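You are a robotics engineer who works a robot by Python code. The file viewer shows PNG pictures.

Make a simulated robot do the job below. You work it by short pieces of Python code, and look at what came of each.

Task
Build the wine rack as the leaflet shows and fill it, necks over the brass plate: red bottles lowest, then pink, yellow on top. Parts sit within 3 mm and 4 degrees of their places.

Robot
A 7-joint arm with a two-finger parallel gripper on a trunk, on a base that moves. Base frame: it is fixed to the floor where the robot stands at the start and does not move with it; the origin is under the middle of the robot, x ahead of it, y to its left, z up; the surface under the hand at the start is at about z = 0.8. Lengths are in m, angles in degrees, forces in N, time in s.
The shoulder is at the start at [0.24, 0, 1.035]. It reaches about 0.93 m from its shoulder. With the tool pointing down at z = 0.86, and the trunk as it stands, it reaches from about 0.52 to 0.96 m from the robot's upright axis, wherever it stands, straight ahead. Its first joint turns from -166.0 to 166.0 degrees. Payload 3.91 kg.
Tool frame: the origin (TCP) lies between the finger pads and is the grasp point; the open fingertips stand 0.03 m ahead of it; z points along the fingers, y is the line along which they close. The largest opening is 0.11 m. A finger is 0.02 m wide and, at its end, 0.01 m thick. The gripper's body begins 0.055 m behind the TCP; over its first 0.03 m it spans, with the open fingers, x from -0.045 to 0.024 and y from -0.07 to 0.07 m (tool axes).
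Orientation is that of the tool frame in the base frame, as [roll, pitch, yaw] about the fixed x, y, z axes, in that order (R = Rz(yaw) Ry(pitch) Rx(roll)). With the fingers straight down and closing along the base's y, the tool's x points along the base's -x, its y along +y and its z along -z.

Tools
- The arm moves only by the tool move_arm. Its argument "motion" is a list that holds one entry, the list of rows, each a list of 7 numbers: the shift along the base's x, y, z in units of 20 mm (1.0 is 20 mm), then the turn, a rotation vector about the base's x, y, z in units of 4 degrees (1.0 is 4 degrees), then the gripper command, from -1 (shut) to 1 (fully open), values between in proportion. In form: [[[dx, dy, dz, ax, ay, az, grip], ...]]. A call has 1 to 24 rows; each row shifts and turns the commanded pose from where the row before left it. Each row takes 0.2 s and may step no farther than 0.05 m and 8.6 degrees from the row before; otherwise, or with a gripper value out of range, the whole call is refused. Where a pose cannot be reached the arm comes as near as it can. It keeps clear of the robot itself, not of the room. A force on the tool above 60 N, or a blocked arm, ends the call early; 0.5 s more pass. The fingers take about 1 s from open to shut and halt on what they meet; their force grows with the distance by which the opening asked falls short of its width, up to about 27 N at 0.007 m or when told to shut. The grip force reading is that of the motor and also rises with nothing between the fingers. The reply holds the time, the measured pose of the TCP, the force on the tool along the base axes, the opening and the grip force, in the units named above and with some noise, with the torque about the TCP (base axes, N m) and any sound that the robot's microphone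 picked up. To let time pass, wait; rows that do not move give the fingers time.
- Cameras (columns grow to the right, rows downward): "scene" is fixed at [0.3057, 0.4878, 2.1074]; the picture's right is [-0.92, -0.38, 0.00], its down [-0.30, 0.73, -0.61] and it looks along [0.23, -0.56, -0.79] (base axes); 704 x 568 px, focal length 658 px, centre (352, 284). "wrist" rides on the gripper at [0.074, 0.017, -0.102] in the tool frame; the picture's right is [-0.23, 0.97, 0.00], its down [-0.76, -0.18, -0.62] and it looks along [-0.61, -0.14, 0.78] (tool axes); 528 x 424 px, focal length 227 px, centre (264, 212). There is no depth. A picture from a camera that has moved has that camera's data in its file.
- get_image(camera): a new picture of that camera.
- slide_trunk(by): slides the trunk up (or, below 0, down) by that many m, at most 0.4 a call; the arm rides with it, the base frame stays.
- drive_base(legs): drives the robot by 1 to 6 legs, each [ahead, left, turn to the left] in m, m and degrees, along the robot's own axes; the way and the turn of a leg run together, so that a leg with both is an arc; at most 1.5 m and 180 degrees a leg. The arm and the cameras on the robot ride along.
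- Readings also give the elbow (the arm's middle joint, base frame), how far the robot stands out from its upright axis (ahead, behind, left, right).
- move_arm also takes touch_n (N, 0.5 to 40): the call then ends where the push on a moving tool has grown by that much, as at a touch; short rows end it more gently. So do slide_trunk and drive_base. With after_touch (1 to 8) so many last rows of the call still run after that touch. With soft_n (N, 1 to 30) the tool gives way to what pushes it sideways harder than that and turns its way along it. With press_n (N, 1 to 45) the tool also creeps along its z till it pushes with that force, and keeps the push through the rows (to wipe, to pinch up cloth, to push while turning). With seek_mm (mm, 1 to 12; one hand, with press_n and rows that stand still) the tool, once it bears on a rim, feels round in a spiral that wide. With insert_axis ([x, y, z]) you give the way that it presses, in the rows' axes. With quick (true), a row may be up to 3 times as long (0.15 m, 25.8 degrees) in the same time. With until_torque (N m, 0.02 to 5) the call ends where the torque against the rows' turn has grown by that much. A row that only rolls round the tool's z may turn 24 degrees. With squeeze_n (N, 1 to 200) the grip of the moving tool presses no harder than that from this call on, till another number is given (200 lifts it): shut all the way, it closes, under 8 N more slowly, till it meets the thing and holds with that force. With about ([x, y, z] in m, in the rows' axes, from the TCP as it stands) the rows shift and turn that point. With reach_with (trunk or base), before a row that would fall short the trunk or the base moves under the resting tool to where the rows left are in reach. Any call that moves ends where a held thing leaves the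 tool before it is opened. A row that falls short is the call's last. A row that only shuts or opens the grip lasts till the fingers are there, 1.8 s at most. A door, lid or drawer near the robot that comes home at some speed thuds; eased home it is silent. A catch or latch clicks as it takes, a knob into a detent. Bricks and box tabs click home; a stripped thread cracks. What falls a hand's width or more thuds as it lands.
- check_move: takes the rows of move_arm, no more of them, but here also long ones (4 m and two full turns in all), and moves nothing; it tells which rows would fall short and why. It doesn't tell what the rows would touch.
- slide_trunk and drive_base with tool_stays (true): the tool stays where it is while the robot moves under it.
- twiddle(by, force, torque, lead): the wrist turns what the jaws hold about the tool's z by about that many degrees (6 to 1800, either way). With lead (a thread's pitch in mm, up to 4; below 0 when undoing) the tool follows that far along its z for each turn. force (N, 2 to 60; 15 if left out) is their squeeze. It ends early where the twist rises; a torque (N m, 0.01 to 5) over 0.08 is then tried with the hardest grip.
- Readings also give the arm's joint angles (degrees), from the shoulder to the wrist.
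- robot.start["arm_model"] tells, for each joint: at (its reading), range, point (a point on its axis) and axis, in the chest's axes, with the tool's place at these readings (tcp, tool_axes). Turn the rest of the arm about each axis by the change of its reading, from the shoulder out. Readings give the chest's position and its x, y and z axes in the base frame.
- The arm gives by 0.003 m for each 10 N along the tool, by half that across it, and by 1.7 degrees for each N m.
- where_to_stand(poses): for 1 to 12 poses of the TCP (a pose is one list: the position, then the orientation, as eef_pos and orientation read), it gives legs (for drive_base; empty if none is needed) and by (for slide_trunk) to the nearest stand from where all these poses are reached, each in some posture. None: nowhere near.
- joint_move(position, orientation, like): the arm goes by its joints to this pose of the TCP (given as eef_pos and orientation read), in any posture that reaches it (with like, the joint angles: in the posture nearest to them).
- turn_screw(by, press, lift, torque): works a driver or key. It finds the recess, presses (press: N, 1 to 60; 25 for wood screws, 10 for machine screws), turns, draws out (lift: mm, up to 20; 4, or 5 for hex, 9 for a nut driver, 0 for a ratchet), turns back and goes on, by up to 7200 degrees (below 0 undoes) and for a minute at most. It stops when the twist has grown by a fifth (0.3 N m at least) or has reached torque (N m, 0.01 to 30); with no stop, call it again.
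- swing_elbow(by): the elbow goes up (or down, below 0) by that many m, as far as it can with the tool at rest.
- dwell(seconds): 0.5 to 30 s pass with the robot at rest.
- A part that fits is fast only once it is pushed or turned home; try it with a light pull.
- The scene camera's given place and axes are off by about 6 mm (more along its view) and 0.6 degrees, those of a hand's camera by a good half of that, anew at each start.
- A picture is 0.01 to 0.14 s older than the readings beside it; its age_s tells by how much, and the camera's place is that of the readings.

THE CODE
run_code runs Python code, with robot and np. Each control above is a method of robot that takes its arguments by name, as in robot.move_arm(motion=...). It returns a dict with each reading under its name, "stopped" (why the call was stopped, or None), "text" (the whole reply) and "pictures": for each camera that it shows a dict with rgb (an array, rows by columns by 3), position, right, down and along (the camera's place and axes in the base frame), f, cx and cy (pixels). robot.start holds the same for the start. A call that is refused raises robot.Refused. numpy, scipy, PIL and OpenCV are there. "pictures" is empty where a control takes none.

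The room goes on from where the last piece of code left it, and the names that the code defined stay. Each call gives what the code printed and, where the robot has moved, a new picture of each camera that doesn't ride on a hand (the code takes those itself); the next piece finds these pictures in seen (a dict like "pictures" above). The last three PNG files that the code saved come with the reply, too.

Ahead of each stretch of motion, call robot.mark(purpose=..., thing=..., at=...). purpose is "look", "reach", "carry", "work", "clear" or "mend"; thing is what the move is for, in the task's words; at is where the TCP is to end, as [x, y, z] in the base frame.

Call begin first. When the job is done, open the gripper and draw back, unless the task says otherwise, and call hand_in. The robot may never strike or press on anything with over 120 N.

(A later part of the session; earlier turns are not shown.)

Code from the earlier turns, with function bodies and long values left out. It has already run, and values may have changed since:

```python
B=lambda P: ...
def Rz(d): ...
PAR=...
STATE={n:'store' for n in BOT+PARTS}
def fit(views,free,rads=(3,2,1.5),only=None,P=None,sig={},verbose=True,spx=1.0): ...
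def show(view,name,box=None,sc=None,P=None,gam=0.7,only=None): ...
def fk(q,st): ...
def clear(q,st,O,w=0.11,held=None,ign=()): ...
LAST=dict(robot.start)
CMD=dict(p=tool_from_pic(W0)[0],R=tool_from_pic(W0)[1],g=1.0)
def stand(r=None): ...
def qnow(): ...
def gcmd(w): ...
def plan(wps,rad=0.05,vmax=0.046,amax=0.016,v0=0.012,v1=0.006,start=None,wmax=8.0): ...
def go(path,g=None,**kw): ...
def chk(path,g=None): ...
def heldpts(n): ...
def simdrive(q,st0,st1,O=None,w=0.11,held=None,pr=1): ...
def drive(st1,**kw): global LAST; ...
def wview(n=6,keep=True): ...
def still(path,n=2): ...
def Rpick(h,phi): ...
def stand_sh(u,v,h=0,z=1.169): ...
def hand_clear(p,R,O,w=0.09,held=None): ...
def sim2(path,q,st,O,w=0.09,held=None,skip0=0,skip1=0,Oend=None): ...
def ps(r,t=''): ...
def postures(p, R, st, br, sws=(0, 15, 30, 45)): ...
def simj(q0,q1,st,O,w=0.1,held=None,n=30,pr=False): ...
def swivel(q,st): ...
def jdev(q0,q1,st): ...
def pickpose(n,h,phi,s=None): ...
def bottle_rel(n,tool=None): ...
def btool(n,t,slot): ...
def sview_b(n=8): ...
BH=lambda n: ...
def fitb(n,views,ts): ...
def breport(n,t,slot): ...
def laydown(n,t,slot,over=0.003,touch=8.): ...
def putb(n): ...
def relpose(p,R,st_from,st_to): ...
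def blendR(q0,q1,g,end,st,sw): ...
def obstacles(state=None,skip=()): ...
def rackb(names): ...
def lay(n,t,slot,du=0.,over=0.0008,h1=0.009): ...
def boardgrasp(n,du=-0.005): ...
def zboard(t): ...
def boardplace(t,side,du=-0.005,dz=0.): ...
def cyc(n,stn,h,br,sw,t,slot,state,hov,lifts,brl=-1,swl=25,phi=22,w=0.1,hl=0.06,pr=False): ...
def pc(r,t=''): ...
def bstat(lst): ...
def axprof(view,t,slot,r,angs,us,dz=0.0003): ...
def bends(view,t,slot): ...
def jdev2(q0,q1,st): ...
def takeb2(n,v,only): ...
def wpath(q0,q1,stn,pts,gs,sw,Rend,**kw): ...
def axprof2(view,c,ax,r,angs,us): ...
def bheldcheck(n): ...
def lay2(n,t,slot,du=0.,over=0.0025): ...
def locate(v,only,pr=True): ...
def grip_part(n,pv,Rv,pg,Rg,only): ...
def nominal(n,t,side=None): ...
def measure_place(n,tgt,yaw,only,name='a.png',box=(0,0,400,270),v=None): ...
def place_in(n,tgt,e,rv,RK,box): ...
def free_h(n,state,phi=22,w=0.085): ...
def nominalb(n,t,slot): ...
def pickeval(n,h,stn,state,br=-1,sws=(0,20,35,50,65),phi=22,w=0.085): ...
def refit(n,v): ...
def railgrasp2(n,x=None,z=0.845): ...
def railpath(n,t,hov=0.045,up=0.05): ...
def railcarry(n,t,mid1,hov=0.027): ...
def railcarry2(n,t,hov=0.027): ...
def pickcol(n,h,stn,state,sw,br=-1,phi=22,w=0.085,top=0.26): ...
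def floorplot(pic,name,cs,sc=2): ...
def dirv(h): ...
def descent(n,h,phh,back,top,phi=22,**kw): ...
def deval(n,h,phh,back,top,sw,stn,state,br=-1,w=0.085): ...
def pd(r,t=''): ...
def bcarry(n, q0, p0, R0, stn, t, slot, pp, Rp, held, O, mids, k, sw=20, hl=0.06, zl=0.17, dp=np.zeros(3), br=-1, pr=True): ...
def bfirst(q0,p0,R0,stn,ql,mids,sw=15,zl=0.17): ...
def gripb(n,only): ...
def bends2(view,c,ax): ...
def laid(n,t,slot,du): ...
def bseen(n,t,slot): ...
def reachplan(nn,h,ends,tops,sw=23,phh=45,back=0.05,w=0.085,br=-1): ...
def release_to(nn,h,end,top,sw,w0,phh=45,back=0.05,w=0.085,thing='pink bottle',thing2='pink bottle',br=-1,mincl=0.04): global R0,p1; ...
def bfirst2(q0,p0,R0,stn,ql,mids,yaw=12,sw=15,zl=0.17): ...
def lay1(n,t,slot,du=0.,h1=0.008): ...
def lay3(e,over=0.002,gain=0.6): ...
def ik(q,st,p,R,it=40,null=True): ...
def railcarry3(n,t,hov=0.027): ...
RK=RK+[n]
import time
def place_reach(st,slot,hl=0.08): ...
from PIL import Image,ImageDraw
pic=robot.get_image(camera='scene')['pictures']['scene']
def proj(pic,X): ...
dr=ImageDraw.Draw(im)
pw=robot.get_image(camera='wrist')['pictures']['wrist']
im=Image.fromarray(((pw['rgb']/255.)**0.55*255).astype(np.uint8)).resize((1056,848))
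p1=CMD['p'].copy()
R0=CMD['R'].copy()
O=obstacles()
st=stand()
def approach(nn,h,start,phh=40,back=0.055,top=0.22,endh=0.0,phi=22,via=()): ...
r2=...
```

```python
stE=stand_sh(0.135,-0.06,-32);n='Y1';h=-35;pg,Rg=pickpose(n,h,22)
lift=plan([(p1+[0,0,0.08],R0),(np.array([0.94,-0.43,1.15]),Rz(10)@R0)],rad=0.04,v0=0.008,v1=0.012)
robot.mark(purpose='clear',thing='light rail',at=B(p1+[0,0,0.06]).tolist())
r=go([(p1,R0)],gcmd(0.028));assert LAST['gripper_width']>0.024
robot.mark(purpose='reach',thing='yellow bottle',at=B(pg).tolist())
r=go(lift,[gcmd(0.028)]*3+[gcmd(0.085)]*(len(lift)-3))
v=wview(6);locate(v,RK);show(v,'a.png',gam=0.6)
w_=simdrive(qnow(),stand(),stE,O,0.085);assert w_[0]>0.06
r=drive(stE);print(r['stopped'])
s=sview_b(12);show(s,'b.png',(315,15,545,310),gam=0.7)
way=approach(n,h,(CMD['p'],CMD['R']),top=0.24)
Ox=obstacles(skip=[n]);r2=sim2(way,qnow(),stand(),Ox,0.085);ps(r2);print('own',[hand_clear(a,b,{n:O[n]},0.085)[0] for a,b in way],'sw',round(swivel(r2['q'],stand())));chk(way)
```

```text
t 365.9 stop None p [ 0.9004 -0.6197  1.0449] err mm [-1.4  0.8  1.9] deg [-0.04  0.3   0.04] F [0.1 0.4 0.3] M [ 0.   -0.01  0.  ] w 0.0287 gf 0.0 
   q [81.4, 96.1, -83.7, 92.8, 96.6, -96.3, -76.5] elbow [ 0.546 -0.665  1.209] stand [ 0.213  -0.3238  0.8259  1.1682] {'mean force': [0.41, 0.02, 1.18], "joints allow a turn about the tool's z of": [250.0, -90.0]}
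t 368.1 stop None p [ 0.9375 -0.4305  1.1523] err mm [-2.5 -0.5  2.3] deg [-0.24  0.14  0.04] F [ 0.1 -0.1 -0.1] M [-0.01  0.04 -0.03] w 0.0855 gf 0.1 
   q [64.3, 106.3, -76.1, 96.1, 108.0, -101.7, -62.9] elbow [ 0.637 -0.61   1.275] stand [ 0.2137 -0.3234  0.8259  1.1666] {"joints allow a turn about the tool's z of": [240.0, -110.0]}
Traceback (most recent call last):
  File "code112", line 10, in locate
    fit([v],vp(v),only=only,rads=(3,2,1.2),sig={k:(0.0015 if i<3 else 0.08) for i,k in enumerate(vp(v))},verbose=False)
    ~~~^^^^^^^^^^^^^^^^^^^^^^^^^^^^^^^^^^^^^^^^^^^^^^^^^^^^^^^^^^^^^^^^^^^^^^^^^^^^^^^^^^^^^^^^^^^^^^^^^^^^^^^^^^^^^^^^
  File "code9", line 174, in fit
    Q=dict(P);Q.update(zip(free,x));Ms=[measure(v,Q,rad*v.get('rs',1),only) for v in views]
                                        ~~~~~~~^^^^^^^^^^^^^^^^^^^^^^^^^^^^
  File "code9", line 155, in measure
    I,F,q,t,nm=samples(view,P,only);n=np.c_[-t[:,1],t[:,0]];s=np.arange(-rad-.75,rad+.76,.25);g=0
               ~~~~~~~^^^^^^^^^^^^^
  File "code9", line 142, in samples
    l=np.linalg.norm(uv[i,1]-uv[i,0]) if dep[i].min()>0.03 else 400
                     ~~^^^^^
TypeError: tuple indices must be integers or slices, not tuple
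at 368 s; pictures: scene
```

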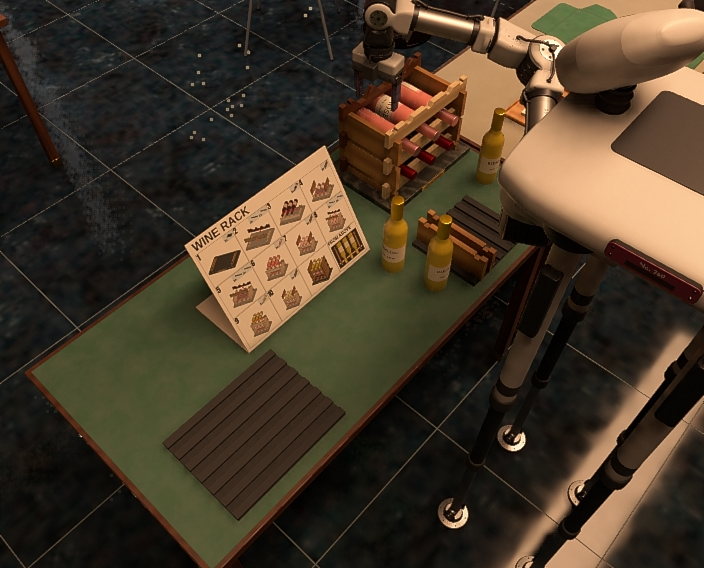

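```python
import linecache,re,ast
hits=[]
for k,val in linecache.cache.items():
    if k.startswith('code') and len(val)>2:
        src=''.join(val[2])
        if re.search(r'^def proj\(',src,re.M):
            for node in ast.parse(src).body:
                if isinstance(node,ast.FunctionDef) and node.name=='proj': hits.append((k,ast.get_source_segment(src,node)))
for k,s_ in hits: print(k,'\n',s_)
# names that helpers use as globals and that my loose variables may have overwritten
import types
used=set()
def names(co):
    import dis
    for ins in dis.get_instructions(co):
        if ins.opname in('LOAD_GLOBAL',): used.add(ins.argval)
    for c in co.co_consts:
        if isinstance(c,types.CodeType): names(c)
G=dict(globals())
for k,f in G.items():
    if isinstance(f,types.FunctionType) and f.__code__.co_filename.startswith('code'): names(f.__code__)
print({k:type(G[k]).__name__ for k in sorted(used) if k in G and not isinstance(G[k],(types.FunctionType,types.ModuleType))})
```

```text
code2 
 def proj(p,P):
    P=np.asarray(P,float); d=P-p['position']
    z=d@p['along']; return np.stack([p['cx']+p['f']*(d@p['right'])/z, p['cy']+p['f']*(d@p['down'])/z],-1)
code207 
 def proj(pic,X):
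    d=B(np.array(X,float))-np.array(pic['position']);z=d@pic['along'];return pic['cx']+pic['f']*(d@pic['right'])/z,pic['cy']+pic['f']*(d@pic['down'])/z,z
{'ALLV': 'list', 'BODYMASK': 'list', 'BOT': 'list', 'Bottle': 'type', 'CAMP_N': 'ndarray', 'CAMR': 'ndarray', 'CH': 'list', 'CMD': 'dict', 'DG': 'float', 'HR': 'ndarray', 'JA': 'ndarray', 'JP': 'ndarray', 'Kp': 'list', 'LAST': 'dict', 'LOG': 'list', 'O': 'dict', 'PAR': 'dict', 'PARTS': 'list', 'Prism': 'type', 'Q0': 'ndarray', 'QR': 'ndarray', 'R0': 'ndarray', 'RK': 'list', 'RT': 'ndarray', 'Rot': 'type', 'SC': 'list', 'SG': 'float', 'STATE': 'dict', 'Slerp': 'type', 'TCP0': 'ndarray', 'TR0': 'ndarray', 'VP': 'list', 'WC': 'list', 'Z': 'ndarray', 'a': 'list', 'dims': 'list', 'ex': 'ndarray', 'ey': 'ndarray', 'mats': 'list', 'p1': 'ndarray', 'robot': 'Robot', 'stn': 'tuple', 'used': 'set'}
at 368 s; pictures: none, as the robot has not moved
```

```python
exec(hits[0][1],globals())
v=wview(6);locate(v,RK);show(v,'a.png',gam=0.6)
O=obstacles()
w_=simdrive(qnow(),stand(),stE,O,0.085);assert w_[0]>0.06
r=drive(stE);print(r['stopped'])
s=sview_b(12);show(s,'b.png',(315,15,545,310),gam=0.7)
way=approach(n,h,(CMD['p'],CMD['R']),top=0.24)
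Ox=obstacles(skip=[n]);r2=sim2(way,qnow(),stand(),Ox,0.085);ps(r2);print('own',[hand_clear(a_,b_,{n:O[n]},0.085)[0] for a_,b_ in way],'sw',round(swivel(r2['q'],stand())));chk(way)
```

```text
view off [-0.51, 1.01, -1.0, -0.06, 0.01, -0.04]
drive [ -0.382   0.305 -32.826] worst (0.083, 'fing', 'L2', np.float64(0.0)) max u 0.214 tcp [ 0.4828 -0.4162  1.1557]
t 371.4 stop None p [ 0.4868 -0.4164  1.1525] err mm [0. 0. 0.] deg [0. 0. 0.] F [ 0.6  0.  -0.2] M [-0.01  0.01 -0.01] w 0.0855 gf 0.2 
   q [64.3, 106.3, -76.1, 96.1, 108.0, -101.7, -62.9] elbow [ 0.137 -0.407  1.276] stand [ -0.0631   0.0675 -32.1346   1.167 ] {}
None
 {'q': [50.0, 86.0, -121.0, 121.0, -4.0, -73.0, -71.0], 'worst': (0.023, 'fing', 'S0', 19), 'self': (0.079, 'upper', 'self', 0), 'err': np.float64(0.0), 'dq': 15, 'n': 20, 'lim': 11}
own [0.157, 0.148, 0.134, 0.121, 0.11, 0.1, 0.092, 0.087, 0.084, 0.082, 0.082, 0.082, 0.059, 0.037, 0.028, 0.016, 0.014, 0.014, 0.014, 0.014] sw 13
check: every row is in reach
at 371 s; pictures: scene, a.png, b.png
```

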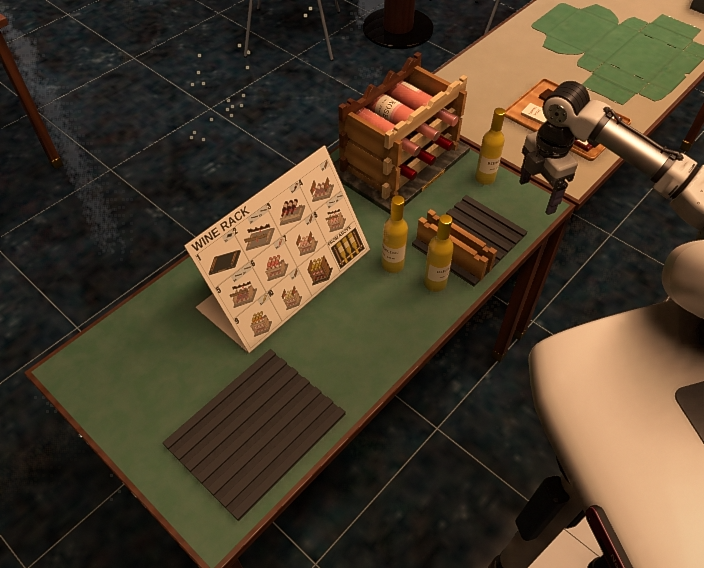

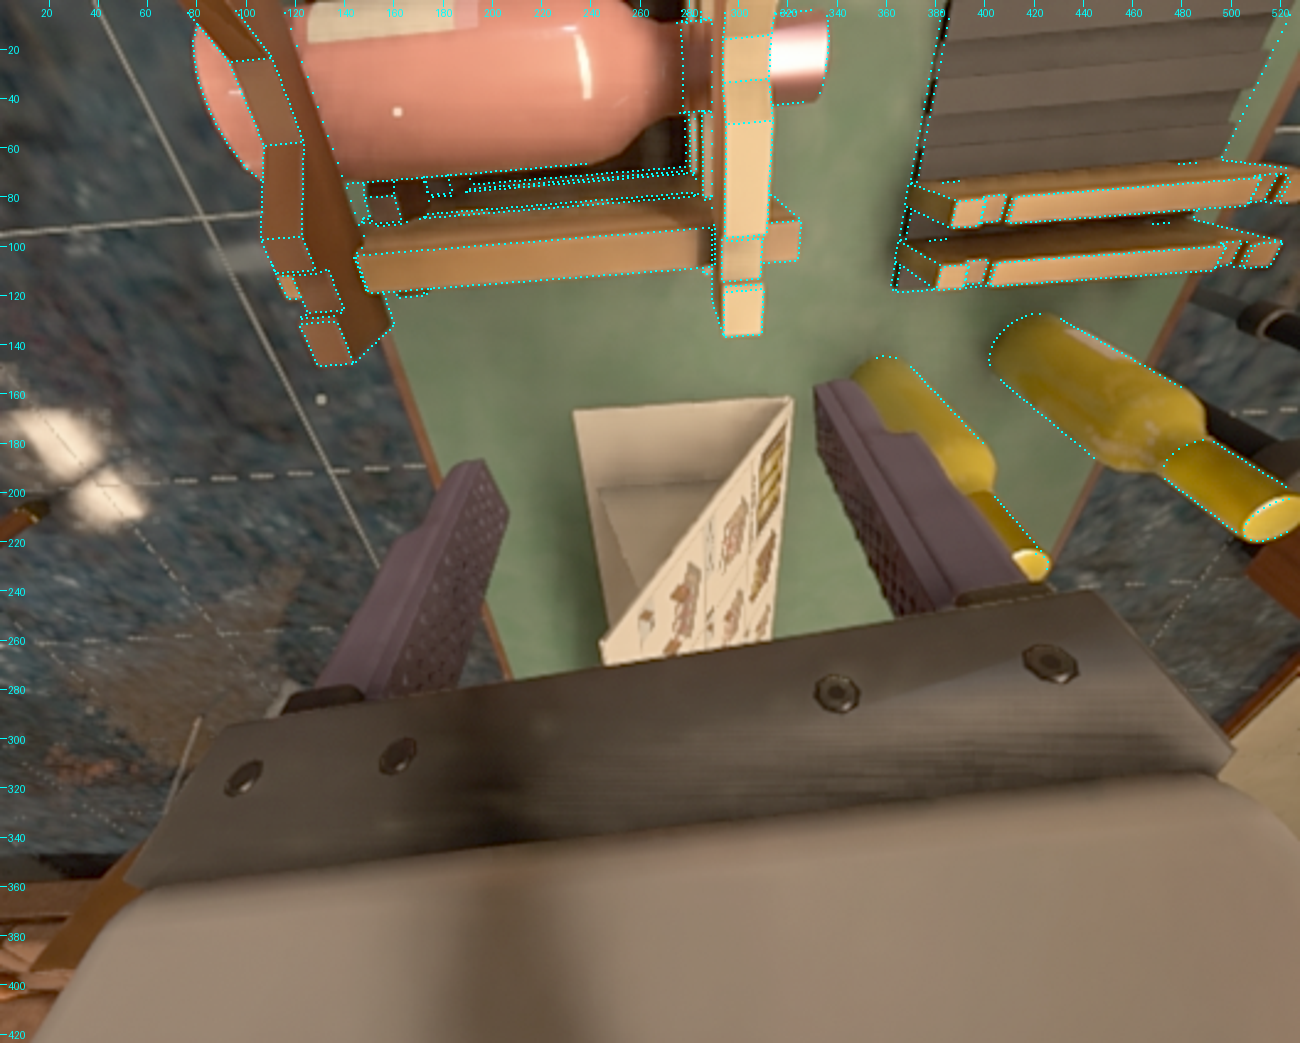

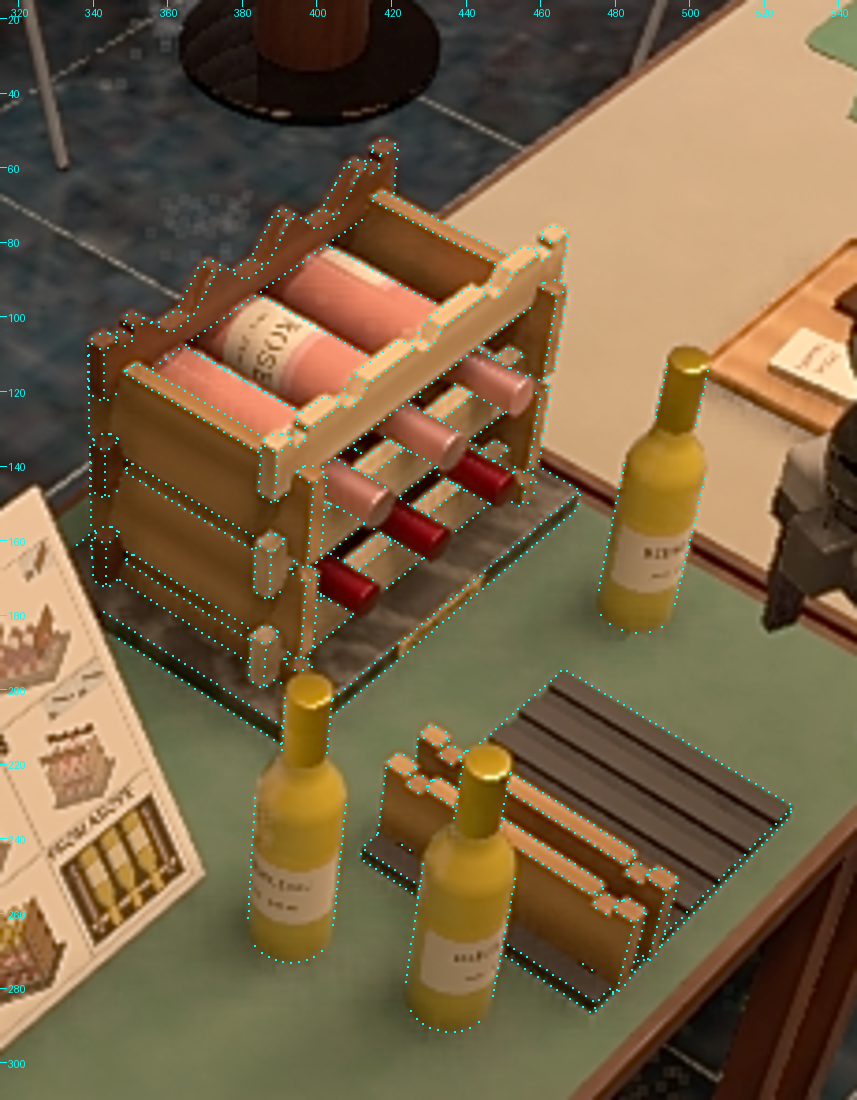

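```python
r=go(still(way,1));assert r['stopped'] is None
v=wview(6);print('rel',(bottle_rel(n)*1e3).round(1));pv,Rv=locate(v,['Y1','Y2','S0','S1']+RK);print('rel seen',(bottle_rel(n,(pv,Rv))*1e3).round(1));show(v,'a.png',gam=0.7)
```

```text
t 375.9 stop None p [ 0.6294 -0.3103  0.8913] err mm [0.1 1.1 0.4] deg [-0.17  0.21  0.01] F [-0.2  0.2 -1.1] M [ 0.01 -0.02  0.03] w 0.0855 gf 0.1 
   q [50.0, 85.2, -120.3, 121.7, -3.8, -73.2, -72.2] elbow [ 0.221 -0.41   1.12 ] stand [ -0.0631   0.0675 -32.1471   1.1666] {"joints allow a turn about the tool's z of": [330.0, -140.0]}
rel [-0.1  0.9  4.6]
view off [0.39, -0.5, -0.43, -0.08, 0.01, 0.0]
rel seen [-0.   0.6  3.9]
at 376 s; pictures: scene, a.png
```

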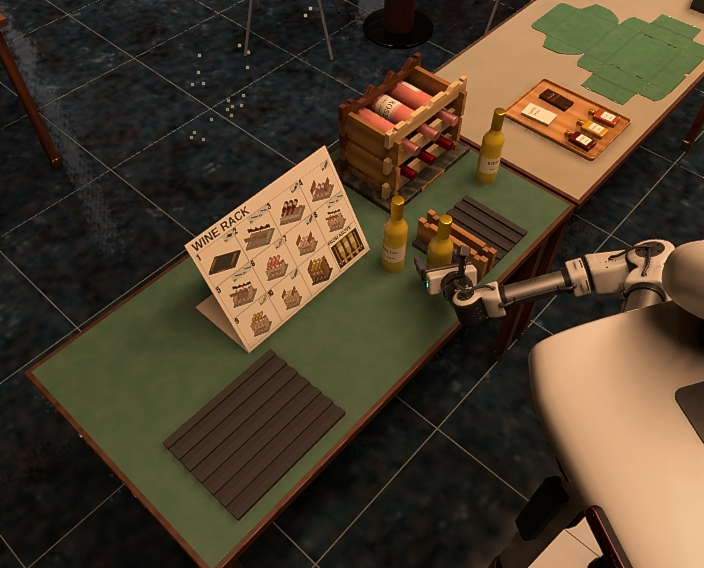

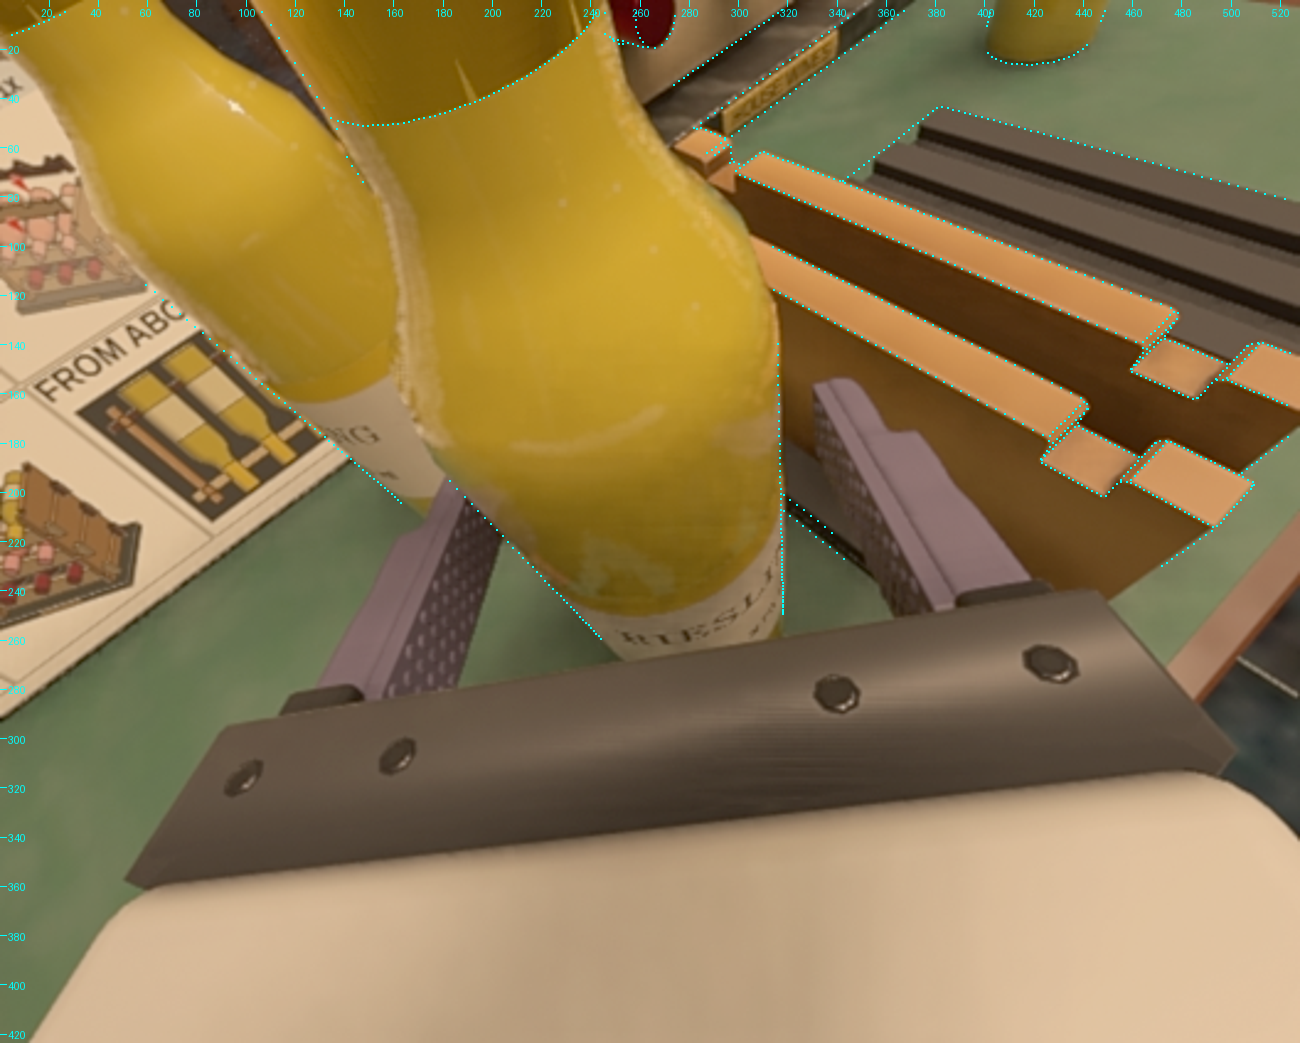

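```python
v=gripb(n,['Y2','Y3','S0','S1','MS']+RK)
```

```text
t 377.4 stop None p [ 0.6287 -0.3115  0.8913] err mm [-0.5  0.8  0.6] deg [-0.05  0.22  0.15] F [2.3 2.5 0.8] M [ 0.03 -0.04  0.01] w 0.0578 gf 27.3 
   q [50.3, 85.3, -120.3, 121.7, -3.9, -72.8, -72.2] elbow [ 0.218 -0.412  1.118] stand [ -0.063    0.0676 -32.1391   1.1666] {'mean force': [2.35, 0.85, 0.24], "joints allow a turn about the tool's z of": [340.0, -140.0]}
in hand s 0.0881 c [ 0.     -0.0004  0.0045] ax [ 0.9262  0.0028 -0.377 ]
view off [0.0003, -0.0004, 0.0006, -0.0675, -0.0517, -0.0053]
s seen 0.0886 s by height 0.0894 [0.0886, -0.0001, 0.0031, 22.0693, 0.0]
at 377 s; pictures: scene, a.png
```

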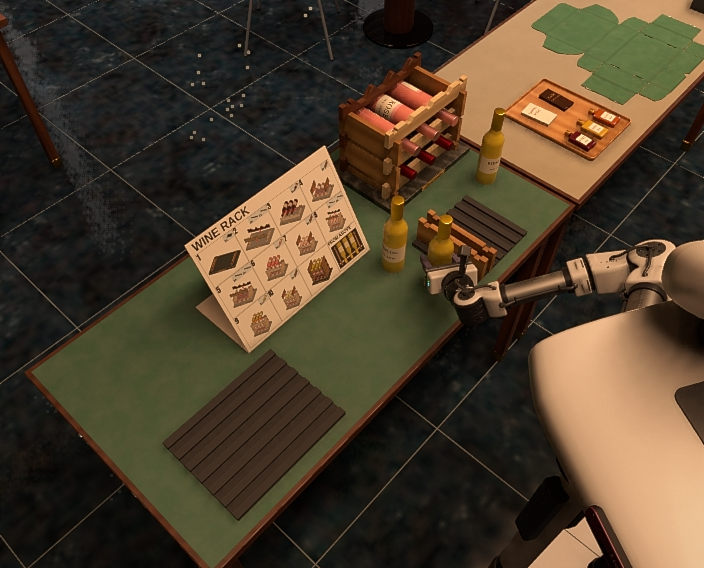

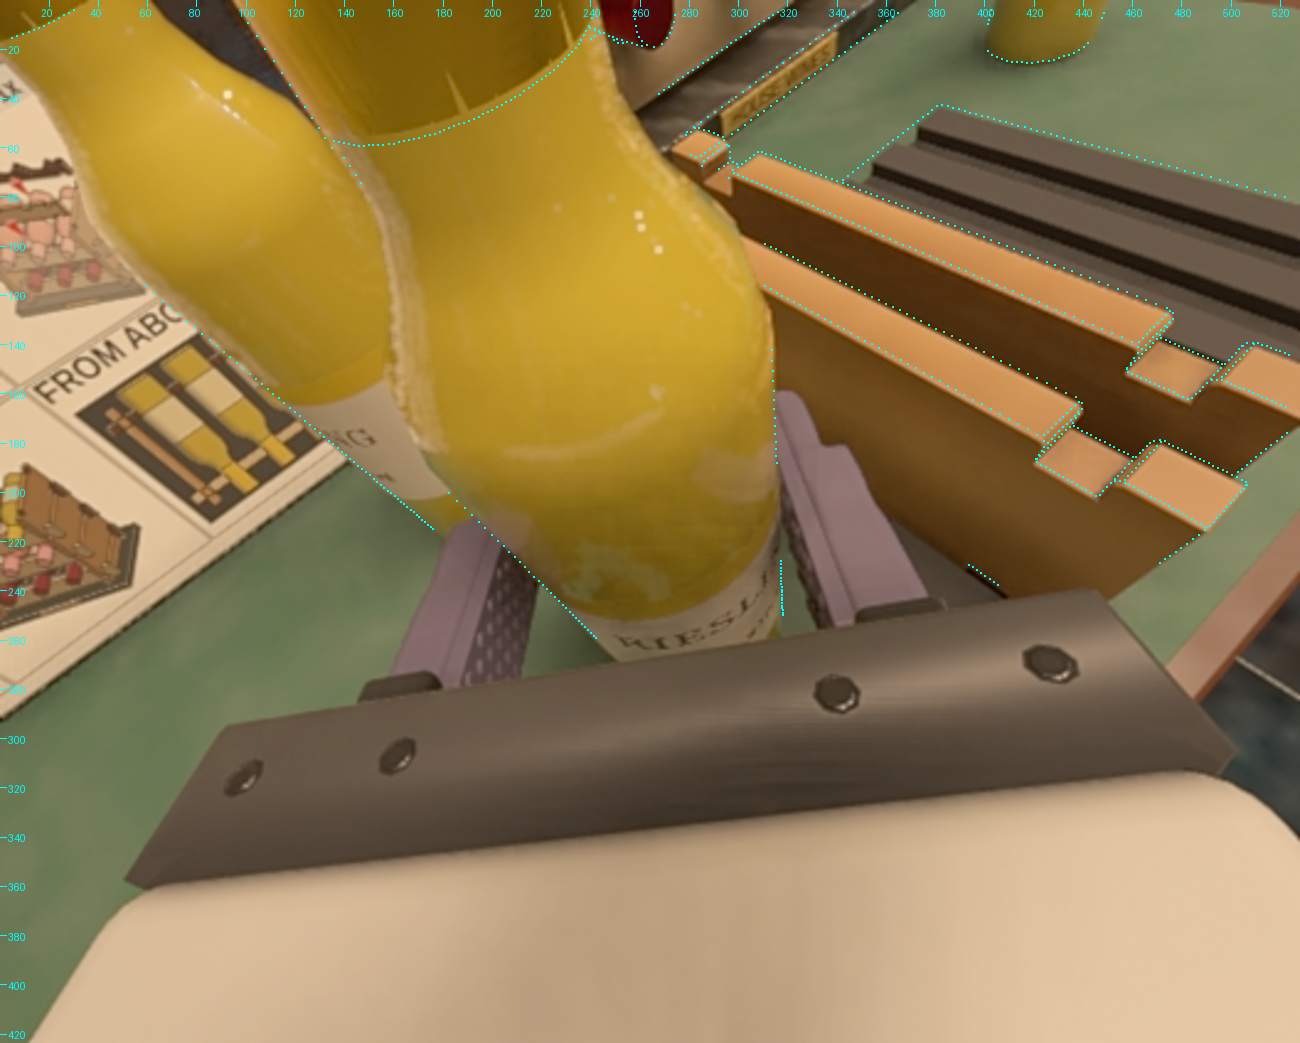

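```python
t0=time.time()
S2_=dict(STATE);S3_=dict(STATE,Y2='hand')
for sh in((0.29,-0.52,-5),(0.30,-0.57,-5),(0.31,-0.58,0),(0.28,-0.56,0)):
    st=stand_sh(*sh);print(sh,np.round(st,3),'reach',[round(place_reach(st,s_,hl),3) for s_,hl in((1,0.08),(0,0.125),(-1,0.08))])
    for h in(-3,): pd(deval('Y2',h,45,0.05,0.22,27,st,S2_),f'  Y2 h{h}')
    for h in(-35,-20,0,20): pd(deval('Y3',h,45,0.05,0.22,23,st,S2_),f'  Y3 h{h}')
print(time.time()-t0)
```

```text
(0.29, -0.52, -5) [ 0.051 -0.499 -5.     1.169] reach [np.float64(0.658), np.float64(0.673), np.float64(0.674)]
  Y2 h-3 {'qh': [21, 120, -88, 130, 72, -87, -68], 'qg': [3, 98, -130, 122, 19, -98, -44], 'swg': 29, 'lim': 4, 'arm': (0.06, 'flange', 'Y2'), 'all': (0.036, 'palm', 'S0', 8), 'own': (0.014, 'fing', 'Y2'), 'self': 0.114}
  Y3 h-35 {'qh': [82, 117, -82, 138, 67, -76, -83], 'qg': [65, 93, -128, 129, -1, -86, -58], 'swg': 22, 'lim': 4, 'arm': (0.06, 'flange', 'Y3'), 'all': (0.058, 'fing', 'R3', 8), 'own': (0.014, 'fing', 'Y3'), 'self': 0.047}
  Y3 h-20 {'qh': [93, 117, -82, 140, 68, -59, -100], 'qg': [83, 82, -123, 130, -13, -65, -79], 'swg': 7, 'lim': 2, 'arm': (0.06, 'flange', 'Y3'), 'all': (0.067, 'fing', 'R3', 8), 'own': (0.014, 'fing', 'Y3'), 'self': 0.018}
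  Y3 h0 {'qh': [102, 117, -84, 136, 82, -38, -134], 'qg': [102, 66, -115, 127, 5, -32, -122], 'swg': -13, 'lim': 7, 'arm': (0.06, 'flange', 'Y3'), 'all': (0.068, 'palm', 'table', 8), 'own': (0.014, 'fing', 'Y3'), 'self': -0.011}
  Y3 h20 {'qh': [104, 116, -88, 127, 118, -31, 172], 'qg': [87, 95, -127, 119, 109, 15, 151], 'swg': 26, 'lim': 0, 'arm': (0.06, 'flange', 'Y3'), 'all': (0.068, 'palm', 'table', 8), 'own': (0.014, 'fing', 'Y3'), 'self': -0.024}
(0.3, -0.57, -5) [ 0.061 -0.549 -5.     1.169] reach [np.float64(0.65), np.float64(0.66), np.float64(0.655)]
  Y2 h-3 {'qh': [11, 120, -91, 125, 73, -90, -65], 'qg': [-6, 98, -129, 117, 25, -99, -43], 'swg': 30, 'lim': 4, 'arm': (0.06, 'flange', 'Y2'), 'all': (0.036, 'palm', 'S0', 8), 'own': (0.014, 'fing', 'Y2'), 'self': 0.117}
  Y3 h-35 {'qh': [75, 117, -81, 141, 69, -83, -76], 'qg': [55, 96, -132, 132, 5, -95, -50], 'swg': 26, 'lim': 1, 'arm': (0.06, 'flange', 'Y3'), 'all': (0.058, 'fing', 'R3', 8), 'own': (0.014, 'fing', 'Y3'), 'self': 0.058}
  Y3 h-20 {'qh': [87, 117, -79, 144, 67, -66, -92], 'qg': [73, 87, -128, 134, -12, -76, -70], 'swg': 14, 'lim': 0, 'arm': (0.06, 'flange', 'Y3'), 'all': (0.067, 'fing', 'R3', 8), 'own': (0.014, 'fing', 'Y3'), 'self': 0.036}
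  Y3 h0 {'qh': [99, 117, -80, 142, 76, -43, -122], 'qg': [98, 68, -119, 132, -6, -40, -111], 'swg': -12, 'lim': 0, 'arm': (0.06, 'flange', 'Y3'), 'all': (0.068, 'palm', 'table', 8), 'own': (0.014, 'fing', 'Y3'), 'self': -0.002}
  Y3 h20 {'qh': [103, 116, -85, 134, 107, -31, -172], 'qg': [100, 70, -115, 125, 38, -16, -157], 'swg': -8, 'lim': 0, 'arm': (0.06, 'flange', 'Y3'), 'all': (0.068, 'palm', 'table', 8), 'own': (0.014, 'fing', 'Y3'), 'self': -0.012}
(0.31, -0.58, 0) [ 0.07  -0.58   0.     1.169] reach [np.float64(0.642), np.float64(0.65), np.float64(0.644)]
  Y2 h-3 {'qh': [14, 120, -91, 125, 73, -92, -64], 'qg': [-3, 98, -129, 117, 27, -100, -42], 'swg': 30, 'lim': 4, 'arm': (0.06, 'flange', 'Y2'), 'all': (0.036, 'palm', 'S0', 8), 'own': (0.014, 'fing', 'Y2'), 'self': 0.116}
  Y3 h-35 {'qh': [79, 117, -80, 143, 70, -85, -74], 'qg': [58, 97, -133, 133, 6, -97, -48], 'swg': 27, 'lim': 0, 'arm': (0.06, 'flange', 'Y3'), 'all': (0.058, 'fing', 'R3', 8), 'own': (0.014, 'fing', 'Y3'), 'self': 0.052}
  Y3 h-20 {'qh': [92, 117, -78, 146, 68, -68, -90], 'qg': [75, 89, -130, 136, -12, -79, -67], 'swg': 16, 'lim': 0, 'arm': (0.06, 'flange', 'Y3'), 'all': (0.067, 'fing', 'R3', 8), 'own': (0.014, 'fing', 'Y3'), 'self': 0.022}
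  Y3 h0 {'qh': [105, 117, -79, 144, 75, -44, -120], 'qg': [106, 64, -120, 134, -5, -41, -117], 'swg': -17, 'lim': 0, 'arm': (0.06, 'flange', 'Y3'), 'all': (0.068, 'palm', 'table', 8), 'own': (0.014, 'fing', 'Y3'), 'self': -0.017}
  Y3 h20 {'qh': [109, 117, -84, 136, 106, -31, -170], 'qg': [107, 69, -116, 127, 35, -17, -155], 'swg': -9, 'lim': 2, 'arm': (0.06, 'flange', 'Y3'), 'all': (0.068, 'palm', 'table', 8), 'own': (0.014, 'fing', 'Y3'), 'self': -0.021}
(0.28, -0.56, 0) [ 0.04  -0.56   0.     1.169] reach [np.float64(0.669), np.float64(0.679), np.float64(0.676)]
  Y2 h-3 {'qh': [18, 120, -91, 124, 72, -88, -68], 'qg': [2, 97, -128, 116, 23, -97, -45], 'swg': 29, 'lim': 4, 'arm': (0.06, 'flange', 'Y2'), 'all': (0.036, 'palm', 'S0', 8), 'own': (0.014, 'fing', 'Y2'), 'self': 0.115}
  Y3 h-35 {'qh': [79, 117, -83, 138, 68, -81, -78], 'qg': [61, 95, -130, 128, 5, -91, -53], 'swg': 25, 'lim': 5, 'arm': (0.06, 'flange', 'Y3'), 'all': (0.058, 'fing', 'R3', 8), 'own': (0.014, 'fing', 'Y3'), 'self': 0.052}
  Y3 h-20 {'qh': [90, 117, -81, 140, 67, -65, -94], 'qg': [78, 86, -125, 131, -11, -73, -71], 'swg': 13, 'lim': 2, 'arm': (0.06, 'flange', 'Y3'), 'all': (0.067, 'fing', 'R3', 8), 'own': (0.014, 'fing', 'Y3'), 'self': 0.025}
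  Y3 h0 {'qh': [101, 117, -83, 138, 76, -42, -124], 'qg': [100, 68, -116, 129, -4, -38, -112], 'swg': -11, 'lim': 4, 'arm': (0.06, 'flange', 'Y3'), 'all': (0.068, 'palm', 'table', 8), 'own': (0.014, 'fing', 'Y3'), 'self': -0.009}
  Y3 h20 {'qh': [105, 116, -87, 130, 109, -31, -174], 'qg': [102, 71, -113, 121, 40, -14, -157], 'swg': -7, 'lim': -2, 'arm': (0.06, 'flange', 'Y3'), 'all': (0.068, 'palm', 'table', 8), 'own': (0.014, 'fing', 'Y3'), 'self': -0.01}
6.151055335998535
at 377 s; pictures: none, as the robot has not moved
```

```python
t0=time.time()
stD=stand_sh(0.285,-0.495,-15);print(np.round(stD,3),[round(place_reach(stD,s_,hl),3) for s_,hl in((1,0.08),(0,0.125),(-1,0.08))])
pd(deval('Y2',-3,45,0.05,0.22,22,stD,S2_),'Y2')
for h_ in(-45,-35,-25): pd(deval('Y3',h_,45,0.05,0.22,22,stD,S2_),f'Y3 {h_}')
t=2;slot=1;O=obstacles();held=heldpts(n);p0=CMD['p'].copy();R0=CMD['R'].copy();st=stand()
pp,Rp=btool(n,t,slot);hov=pp+[0,0,0.08]
ql=postures(hov,Rp,stD,-1,(25,))[0][1];print('ql',ql.round(0),hov)
for end,g in (([0.66,-0.30,1.18],0.0),([0.66,-0.28,1.18],0.3),([0.68,-0.26,1.18],0.45),([0.68,-0.26,1.18],0.6)):
    A=bfirst2(qnow(),p0,R0,st,ql,[(end,g)],yaw=0,zl=0.2)
    r1=sim2(A,qnow(),st,O,0.058,held,skip0=3);ps(r1,f'{end} {g}')
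    simdrive(r1['q'],st,stD,O,0.058,held)
    rj=simj(r1['q'],ql,stD,O,0.058,held);ps(rj,'   j');print('   dev',jdev(r1['q'],ql,stD),'tool y',A[-1][1][:,1].round(2),'neck',(A[-1][1]@[0.927,0,-0.375]).round(2))
print(time.time()-t0)
```

```text
[  0.053  -0.433 -15.      1.169] [np.float64(0.663), np.float64(0.681), np.float64(0.685)]
Y2 {'qh': [16, 116, -85, 133, 69, -90, -71], 'qg': [-2, 97, -130, 124, 16, -97, -46], 'swg': 28, 'lim': 8, 'arm': (0.06, 'flange', 'Y2'), 'all': (0.036, 'palm', 'S0', 8), 'own': (0.014, 'fing', 'Y2'), 'self': 0.119}
Y3 -45 {'qh': [68, 116, -84, 134, 67, -84, -77], 'qg': [51, 95, -129, 125, 9, -92, -52], 'swg': 25, 'lim': 8, 'arm': (0.06, 'flange', 'Y3'), 'all': (0.054, 'fing', 'R3', 8), 'own': (0.014, 'fing', 'Y3'), 'self': 0.069}
Y3 -35 {'qh': [75, 116, -83, 136, 66, -73, -87], 'qg': [60, 91, -127, 127, -2, -82, -62], 'swg': 20, 'lim': 6, 'arm': (0.06, 'flange', 'Y3'), 'all': (0.058, 'fing', 'R3', 8), 'own': (0.014, 'fing', 'Y3'), 'self': 0.059}
Y3 -25 {'qh': [82, 116, -83, 137, 67, -62, -98], 'qg': [71, 84, -123, 128, -10, -68, -75], 'swg': 10, 'lim': 5, 'arm': (0.06, 'flange', 'Y3'), 'all': (0.064, 'fing', 'R3', 8), 'own': (0.014, 'fing', 'Y3'), 'self': 0.048}
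ql [  16.  114. -105.   59.  108.  -70.   27.] [ 1.0048 -0.5114  1.1335]
[0.66, -0.3, 1.18] 0.0 {'q': [53.0, 110.0, -85.0, 125.0, 40.0, -73.0, -89.0], 'worst': (0.054, 'fing', 'Y2', 3), 'self': (0.091, 'upper', 'self', 8), 'err': np.float64(0.0), 'dq': 7, 'n': 10, 'lim': 14}
drive [ 0.308 -0.414 17.139] worst (0.046, 'held', 'L2', np.float64(1.0)) max u 0.053 tcp [ 0.8524 -0.5711  1.1824]
   j {'q': [16.0, 114.0, -105.0, 59.0, 108.0, -70.0, 27.0], 'worst': (0.007, 'held', 'L2', np.float64(0.31)), 'self': (0.092, 'upper', 'self', np.float64(0.0)), 'len': np.float64(0.207), 'straight': np.float64(0.171), 'zmin': np.float64(1.114)}
   dev 0.052 tool y [-0.57 -0.82  0.  ] neck [-0.  0.  1.]
[0.66, -0.28, 1.18] 0.3 {'q': [49.0, 97.0, -74.0, 121.0, 50.0, -83.0, -60.0], 'worst': (0.051, 'held', 'Y2', 7), 'self': (0.099, 'upper', 'self', 5), 'err': np.float64(0.0), 'dq': 9, 'n': 13, 'lim': 16}
drive [ 0.308 -0.414 17.139] worst (0.056, 'held', 'L2', np.float64(1.0)) max u 0.053 tcp [ 0.8465 -0.552   1.1824]
   j {'q': [16.0, 114.0, -105.0, 59.0, 108.0, -70.0, 27.0], 'worst': (0.013, 'fing', 'L2', np.float64(0.52)), 'self': (0.112, 'upper', 'self', np.float64(0.0)), 'len': np.float64(0.213), 'straight': np.float64(0.171), 'zmin': np.float64(1.095)}
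   dev 0.056 tool y [-0.7  -0.38 -0.61] neck [-0.33 -0.59  0.74]
[0.68, -0.26, 1.18] 0.45 {'q': [41.0, 92.0, -69.0, 115.0, 56.0, -89.0, -44.0], 'worst': (0.045, 'held', 'Y2', 9), 'self': (0.099, 'upper', 'self', 5), 'err': np.float64(0.0), 'dq': 9, 'n': 16, 'lim': 17}
drive [ 0.308 -0.414 17.139] worst (0.066, 'held', 'L2', np.float64(1.0)) max u 0.053 tcp [ 0.8597 -0.527   1.1824]
   j {'q': [16.0, 114.0, -105.0, 59.0, 108.0, -70.0, 27.0], 'worst': (0.014, 'fing', 'L2', np.float64(0.52)), 'self': (0.119, 'upper', 'self', np.float64(1.0)), 'len': np.float64(0.204), 'straight': np.float64(0.154), 'zmin': np.float64(1.094)}
   dev 0.059 tool y [-0.7   0.01 -0.71] neck [-0.49 -0.73  0.47]
[0.68, -0.26, 1.18] 0.6 {'q': [38.0, 88.0, -63.0, 110.0, 60.0, -96.0, -27.0], 'worst': (0.044, 'held', 'Y2', 10), 'self': (0.099, 'upper', 'self', 5), 'err': np.float64(0.0), 'dq': 9, 'n': 19, 'lim': 17}
drive [ 0.308 -0.414 17.139] worst (0.085, 'held', 'L2', np.float64(1.0)) max u 0.053 tcp [ 0.8597 -0.527   1.1824]
   j {'q': [16.0, 114.0, -105.0, 59.0, 108.0, -70.0, 27.0], 'worst': (0.014, 'held', 'D2', np.float64(0.72)), 'self': (0.119, 'upper', 'self', np.float64(1.0)), 'len': np.float64(0.212), 'straight': np.float64(0.154), 'zmin': np.float64(1.095)}
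   dev 0.065 tool y [-0.62  0.43 -0.65] neck [-0.7  -0.69  0.21]
3.1049253940582275
at 377 s; pictures: none, as the robot has not moved
```

```python
def turnrows(q0,ql,st,pts,gs,Rend,start,sw=15,v0=0.006,v1=0.004,rad=0.05,**kw):
    W=[(np.array(p,float),Rend if g>=1 else blendR(q0,ql,g,np.array(p,float),st,sw)) for p,g in zip(pts,gs)]
    return plan(W,start=start,rad=rad,v0=v0,v1=v1,amax=0.013,vmax=0.045,wmax=8.3,**kw)
for end,g in (([0.65,-0.29,1.185],0.0),([0.655,-0.28,1.185],0.25)):
    A=bfirst2(qnow(),p0,R0,st,ql,[(end,g)],yaw=0,zl=0.2)
    r1=sim2(A,qnow(),st,O,0.058,held,skip0=3);ps(r1,f'{end} {g}')
    simdrive(r1['q'],st,stD,O,0.058,held);pa,Ra=fk(r1['q'],stD)[:2]
    h2=hov+[0,0,0.02]
    Bp=turnrows(r1['q'],ql,stD,[pa+(h2-pa)*0.3+[0,0,0.01],pa+(h2-pa)*0.65+[0,0,0.01],h2],[0.33,0.66,1],Rp,(pa,Ra))
    r2=sim2(Bp,r1['q'],stD,O,0.058,held);ps(r2,'  rows');print(r2['Q'][::3].round(0),swivel(r2['q'],stD))
```

```text
[0.65, -0.29, 1.185] 0.0 {'q': [53.0, 110.0, -84.0, 127.0, 41.0, -75.0, -89.0], 'worst': (0.054, 'fing', 'Y2', 3), 'self': (0.09, 'upper', 'self', 8), 'err': np.float64(0.0), 'dq': 7, 'n': 10, 'lim': 14}
drive [ 0.308 -0.414 17.139] worst (0.055, 'held', 'L2', np.float64(1.0)) max u 0.053 tcp [ 0.8399 -0.5645  1.1874]
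  rows {'q': [11.0, 90.0, -57.0, 57.0, 61.0, -97.0, 24.0], 'worst': (0.05, 'held', 'L2', 4), 'self': (0.092, 'upper', 'self', 0), 'err': np.float64(0.0), 'dq': 6, 'n': 25, 'lim': 15}
[[ 53. 109. -83. 126.  41. -75. -88.]
 [ 48. 105. -80. 120.  47. -80. -77.]
 [ 43. 100. -75. 112.  52. -85. -63.]
 [ 36.  96. -72. 103.  56. -89. -47.]
 [ 30.  93. -68.  93.  59. -93. -31.]
 [ 25.  90. -64.  83.  61. -95. -14.]
 [ 18.  90. -61.  72.  60. -97.   4.]
 [ 13.  90. -58.  61.  61. -98.  18.]
 [ 11.  90. -57.  57.  61. -97.  24.]] -29.96716287354164
[0.655, -0.28, 1.185] 0.25 {'q': [50.0, 99.0, -75.0, 123.0, 48.0, -80.0, -65.0], 'worst': (0.051, 'fing', 'Y2', 3), 'self': (0.098, 'upper', 'self', 6), 'err': np.float64(0.0), 'dq': 8, 'n': 13, 'lim': 16}
drive [ 0.308 -0.414 17.139] worst (0.06, 'held', 'L2', np.float64(1.0)) max u 0.053 tcp [ 0.8417 -0.5535  1.1874]
  rows {'q': [11.0, 90.0, -57.0, 57.0, 60.0, -97.0, 24.0], 'worst': (0.059, 'held', 'L2', 2), 'self': (0.108, 'upper', 'self', 0), 'err': np.float64(0.0), 'dq': 6, 'n': 21, 'lim': 17}
[[ 50.  99. -75. 123.  49. -81. -64.]
 [ 43.  98. -73. 114.  52. -88. -52.]
 [ 35.  95. -70. 102.  57. -94. -37.]
 [ 28.  92. -66.  91.  59. -96. -22.]
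 [ 23.  90. -62.  80.  61. -97.  -6.]
 [ 16.  90. -59.  68.  61. -98.  11.]
 [ 12.  90. -57.  59.  60. -98.  21.]] -30.138665473296303
at 377 s; pictures: none, as the robot has not moved
```

```python
robot.mark(purpose='carry',thing='yellow bottle',at=B(pp).tolist())
r=go(A);assert r['stopped'] is None and 0.055<LAST['gripper_width']<0.06
w_=simdrive(qnow(),stand(),stD,O,0.058,held);assert w_[0]>0.05
r=drive(stD);print(r['stopped'])
v=wview(6);v['rs']=3;hh='h'+n;Q=dict(PAR);fit([v],[hh+'_s',hh+'_y',hh+'_z',hh+'_t'],only=[n],P=Q,rads=(2,1.5,1,0.7),sig={hh+'_s':0.002,hh+'_y':0.0005,hh+'_z':0.002,hh+'_t':1.},verbose=False);print([round(Q[k],4) for k in BH(n)],[round(PAR[k],4) for k in BH(n)]);show(v,'a.png',gam=0.7)
pa,Ra=CMD['p'].copy(),CMD['R'].copy();ql=postures(hov,Rp,stand(),-1,(25,))[0][1]
Bp=turnrows(qnow(),ql,stand(),[pa+(h2-pa)*0.3+[0,0,0.01],pa+(h2-pa)*0.65+[0,0,0.01],h2],[0.33,0.66,1],Rp,(pa,Ra))
r2=sim2(Bp,qnow(),stand(),O,0.058,held);ps(r2,'rows');chk(Bp)
r3=sim2(plan([(pp,Rp)],start=Bp[-1]),r2['q'],stand(),O,0.072,held,skip1=9);ps(r3,'down')
```

```text
t 380.5 stop None p [ 0.6564 -0.2814  1.1837] err mm [ 1.4 -1.4 -1.3] deg [-0.01  0.07  0.04] F [-0.5  0.  -5.8] M [-0.02  0.06 -0.01] w 0.0578 gf 27.0 
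   q [50.6, 99.9, -75.5, 123.4, 48.5, -79.7, -64.4] elbow [ 0.219 -0.404  1.234] stand [ -0.0625   0.0673 -32.1471   1.1668] {"joints allow a turn about the tool's z of": [360.0, -120.0]}
drive [ 0.307 -0.414 17.147] worst (0.06, 'held', 'L2', np.float64(1.0)) max u 0.053 tcp [ 0.8417 -0.554   1.1868]
t 384.2 stop None p [ 0.8399 -0.5787  1.1835] err mm [0. 0. 0.] deg [0. 0. 0.] F [ 0.8 -0.4 -6.4] M [0.01 0.04 0.  ] w 0.0578 gf 27.2 
   q [50.6, 99.9, -75.5, 123.4, 48.5, -79.6, -64.4] elbow [ 0.459 -0.823  1.238] stand [  0.0547  -0.4497 -15.6141   1.1666] {}
None
[0.0889, -0.0001, 0.0026, 21.6492, 0.0] [np.float64(0.0892), -0.0001, 0.0031, 22.0693, 0.0]
rows {'q': [9.0, 91.0, -58.0, 57.0, 61.0, -97.0, 25.0], 'worst': (0.056, 'held', 'L2', 2), 'self': (0.107, 'upper', 'self', 0), 'err': np.float64(0.0), 'dq': 6, 'n': 21, 'lim': 17}
check: every row is in reach
down {'q': [12.0, 81.0, -61.0, 65.0, 57.0, -92.0, 28.0], 'worst': (0.064, 'cam', 'L2', 5), 'self': (0.147, 'upper', 'self', 0), 'err': np.float64(0.0), 'dq': 3, 'n': 6, 'lim': 18}
at 384 s; pictures: scene, a.png
```

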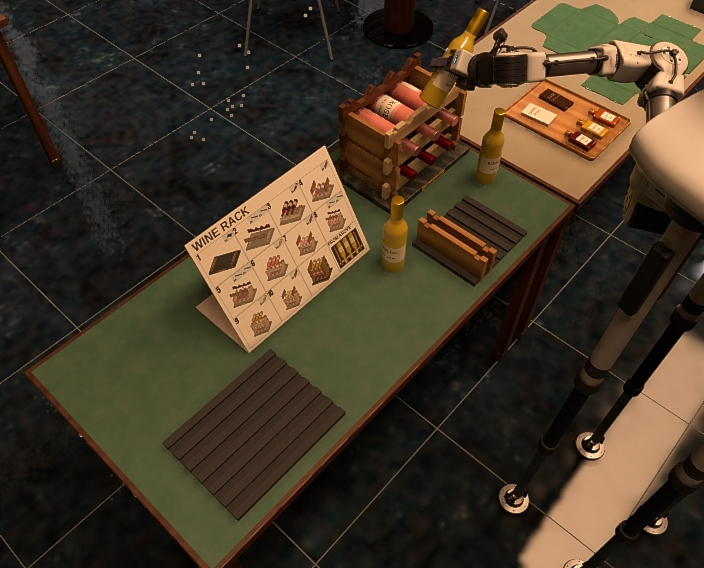

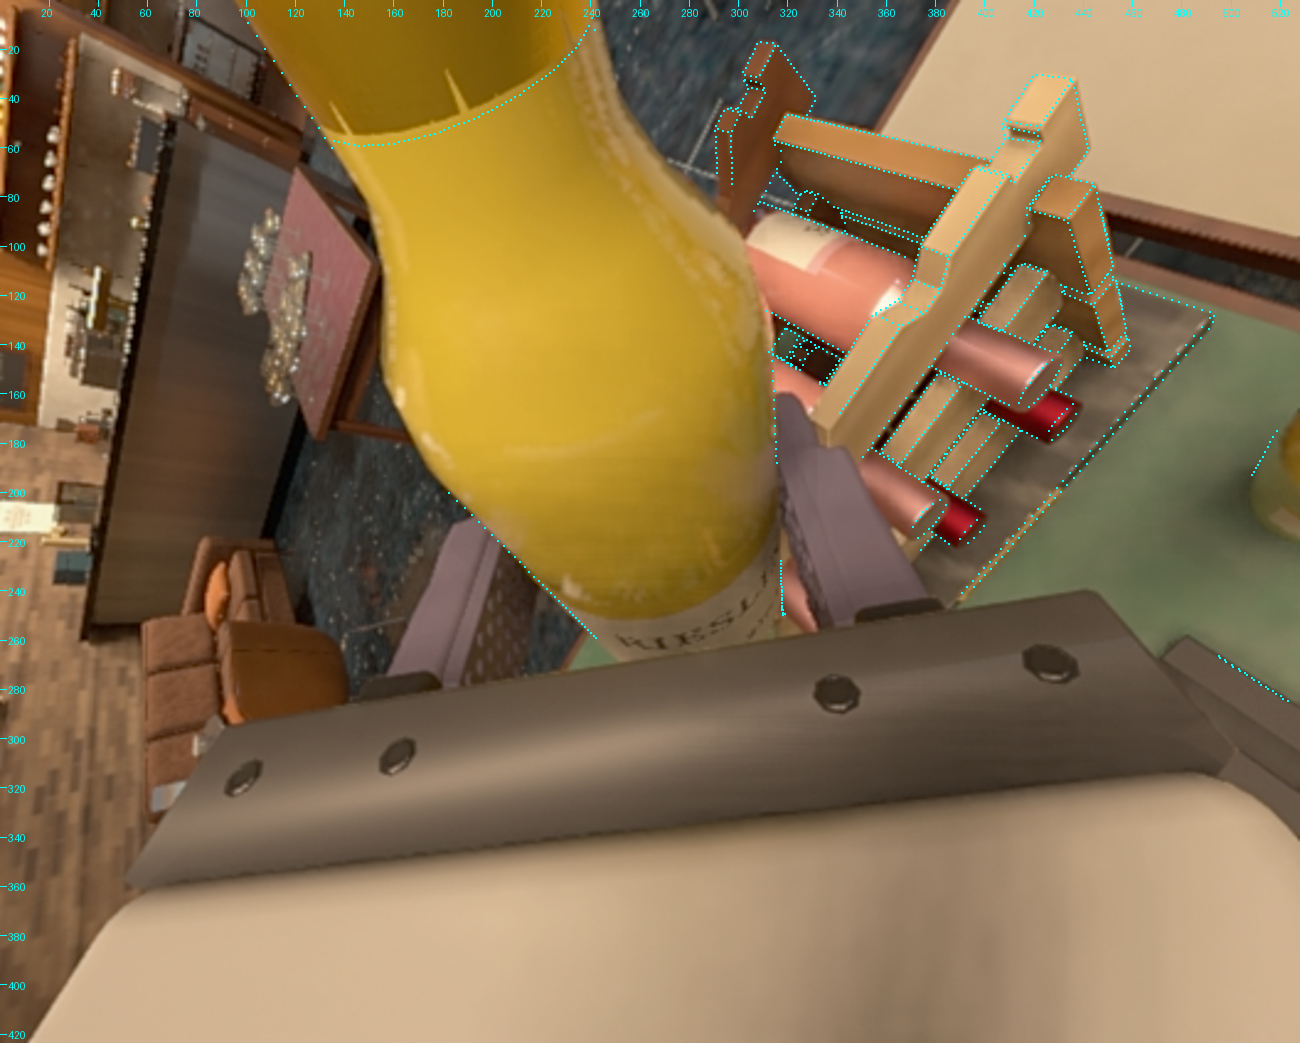

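```python
r=go(Bp);assert r['stopped'] is None
e=breport(n,t,slot)
v=wview(6);show(v,'a.png',gam=0.7)
r3=sim2(plan([(pp,Rp)]),qnow(),stand(),O,0.072,held,skip1=9);ps(r3,'down');print(clear(r3['q'],stand(),O,0.072,None,('fing','palm','cam','body')))
```

```text
t 389.3 stop None p [ 1.0046 -0.5104  1.1541] err mm [-0.2  1.   0.6] deg [0.33 0.23 0.02] F [ 0.1  0.4 -7.1] M [-0.02  0.02 -0.01] w 0.0578 gf 27.0 
   q [8.4, 90.7, -56.8, 55.9, 60.8, -97.5, 24.6] elbow [ 0.624 -0.633  1.19 ] stand [  0.055   -0.4482 -15.6267   1.1666] {"joints allow a turn about the tool's z of": [180.0, -200.0]}
Y1 off mm [ -0.2   1.  100.8] yaw 0.02 neck up 0.24
down {'q': [12.0, 81.0, -61.0, 65.0, 57.0, -92.0, 28.0], 'worst': (0.064, 'cam', 'L2', 5), 'self': (0.147, 'upper', 'self', 0), 'err': np.float64(0.0), 'dq': 3, 'n': 6, 'lim': 18}
(0.09, 'elbow', 'Y3')
at 389 s; pictures: scene, a.png
```

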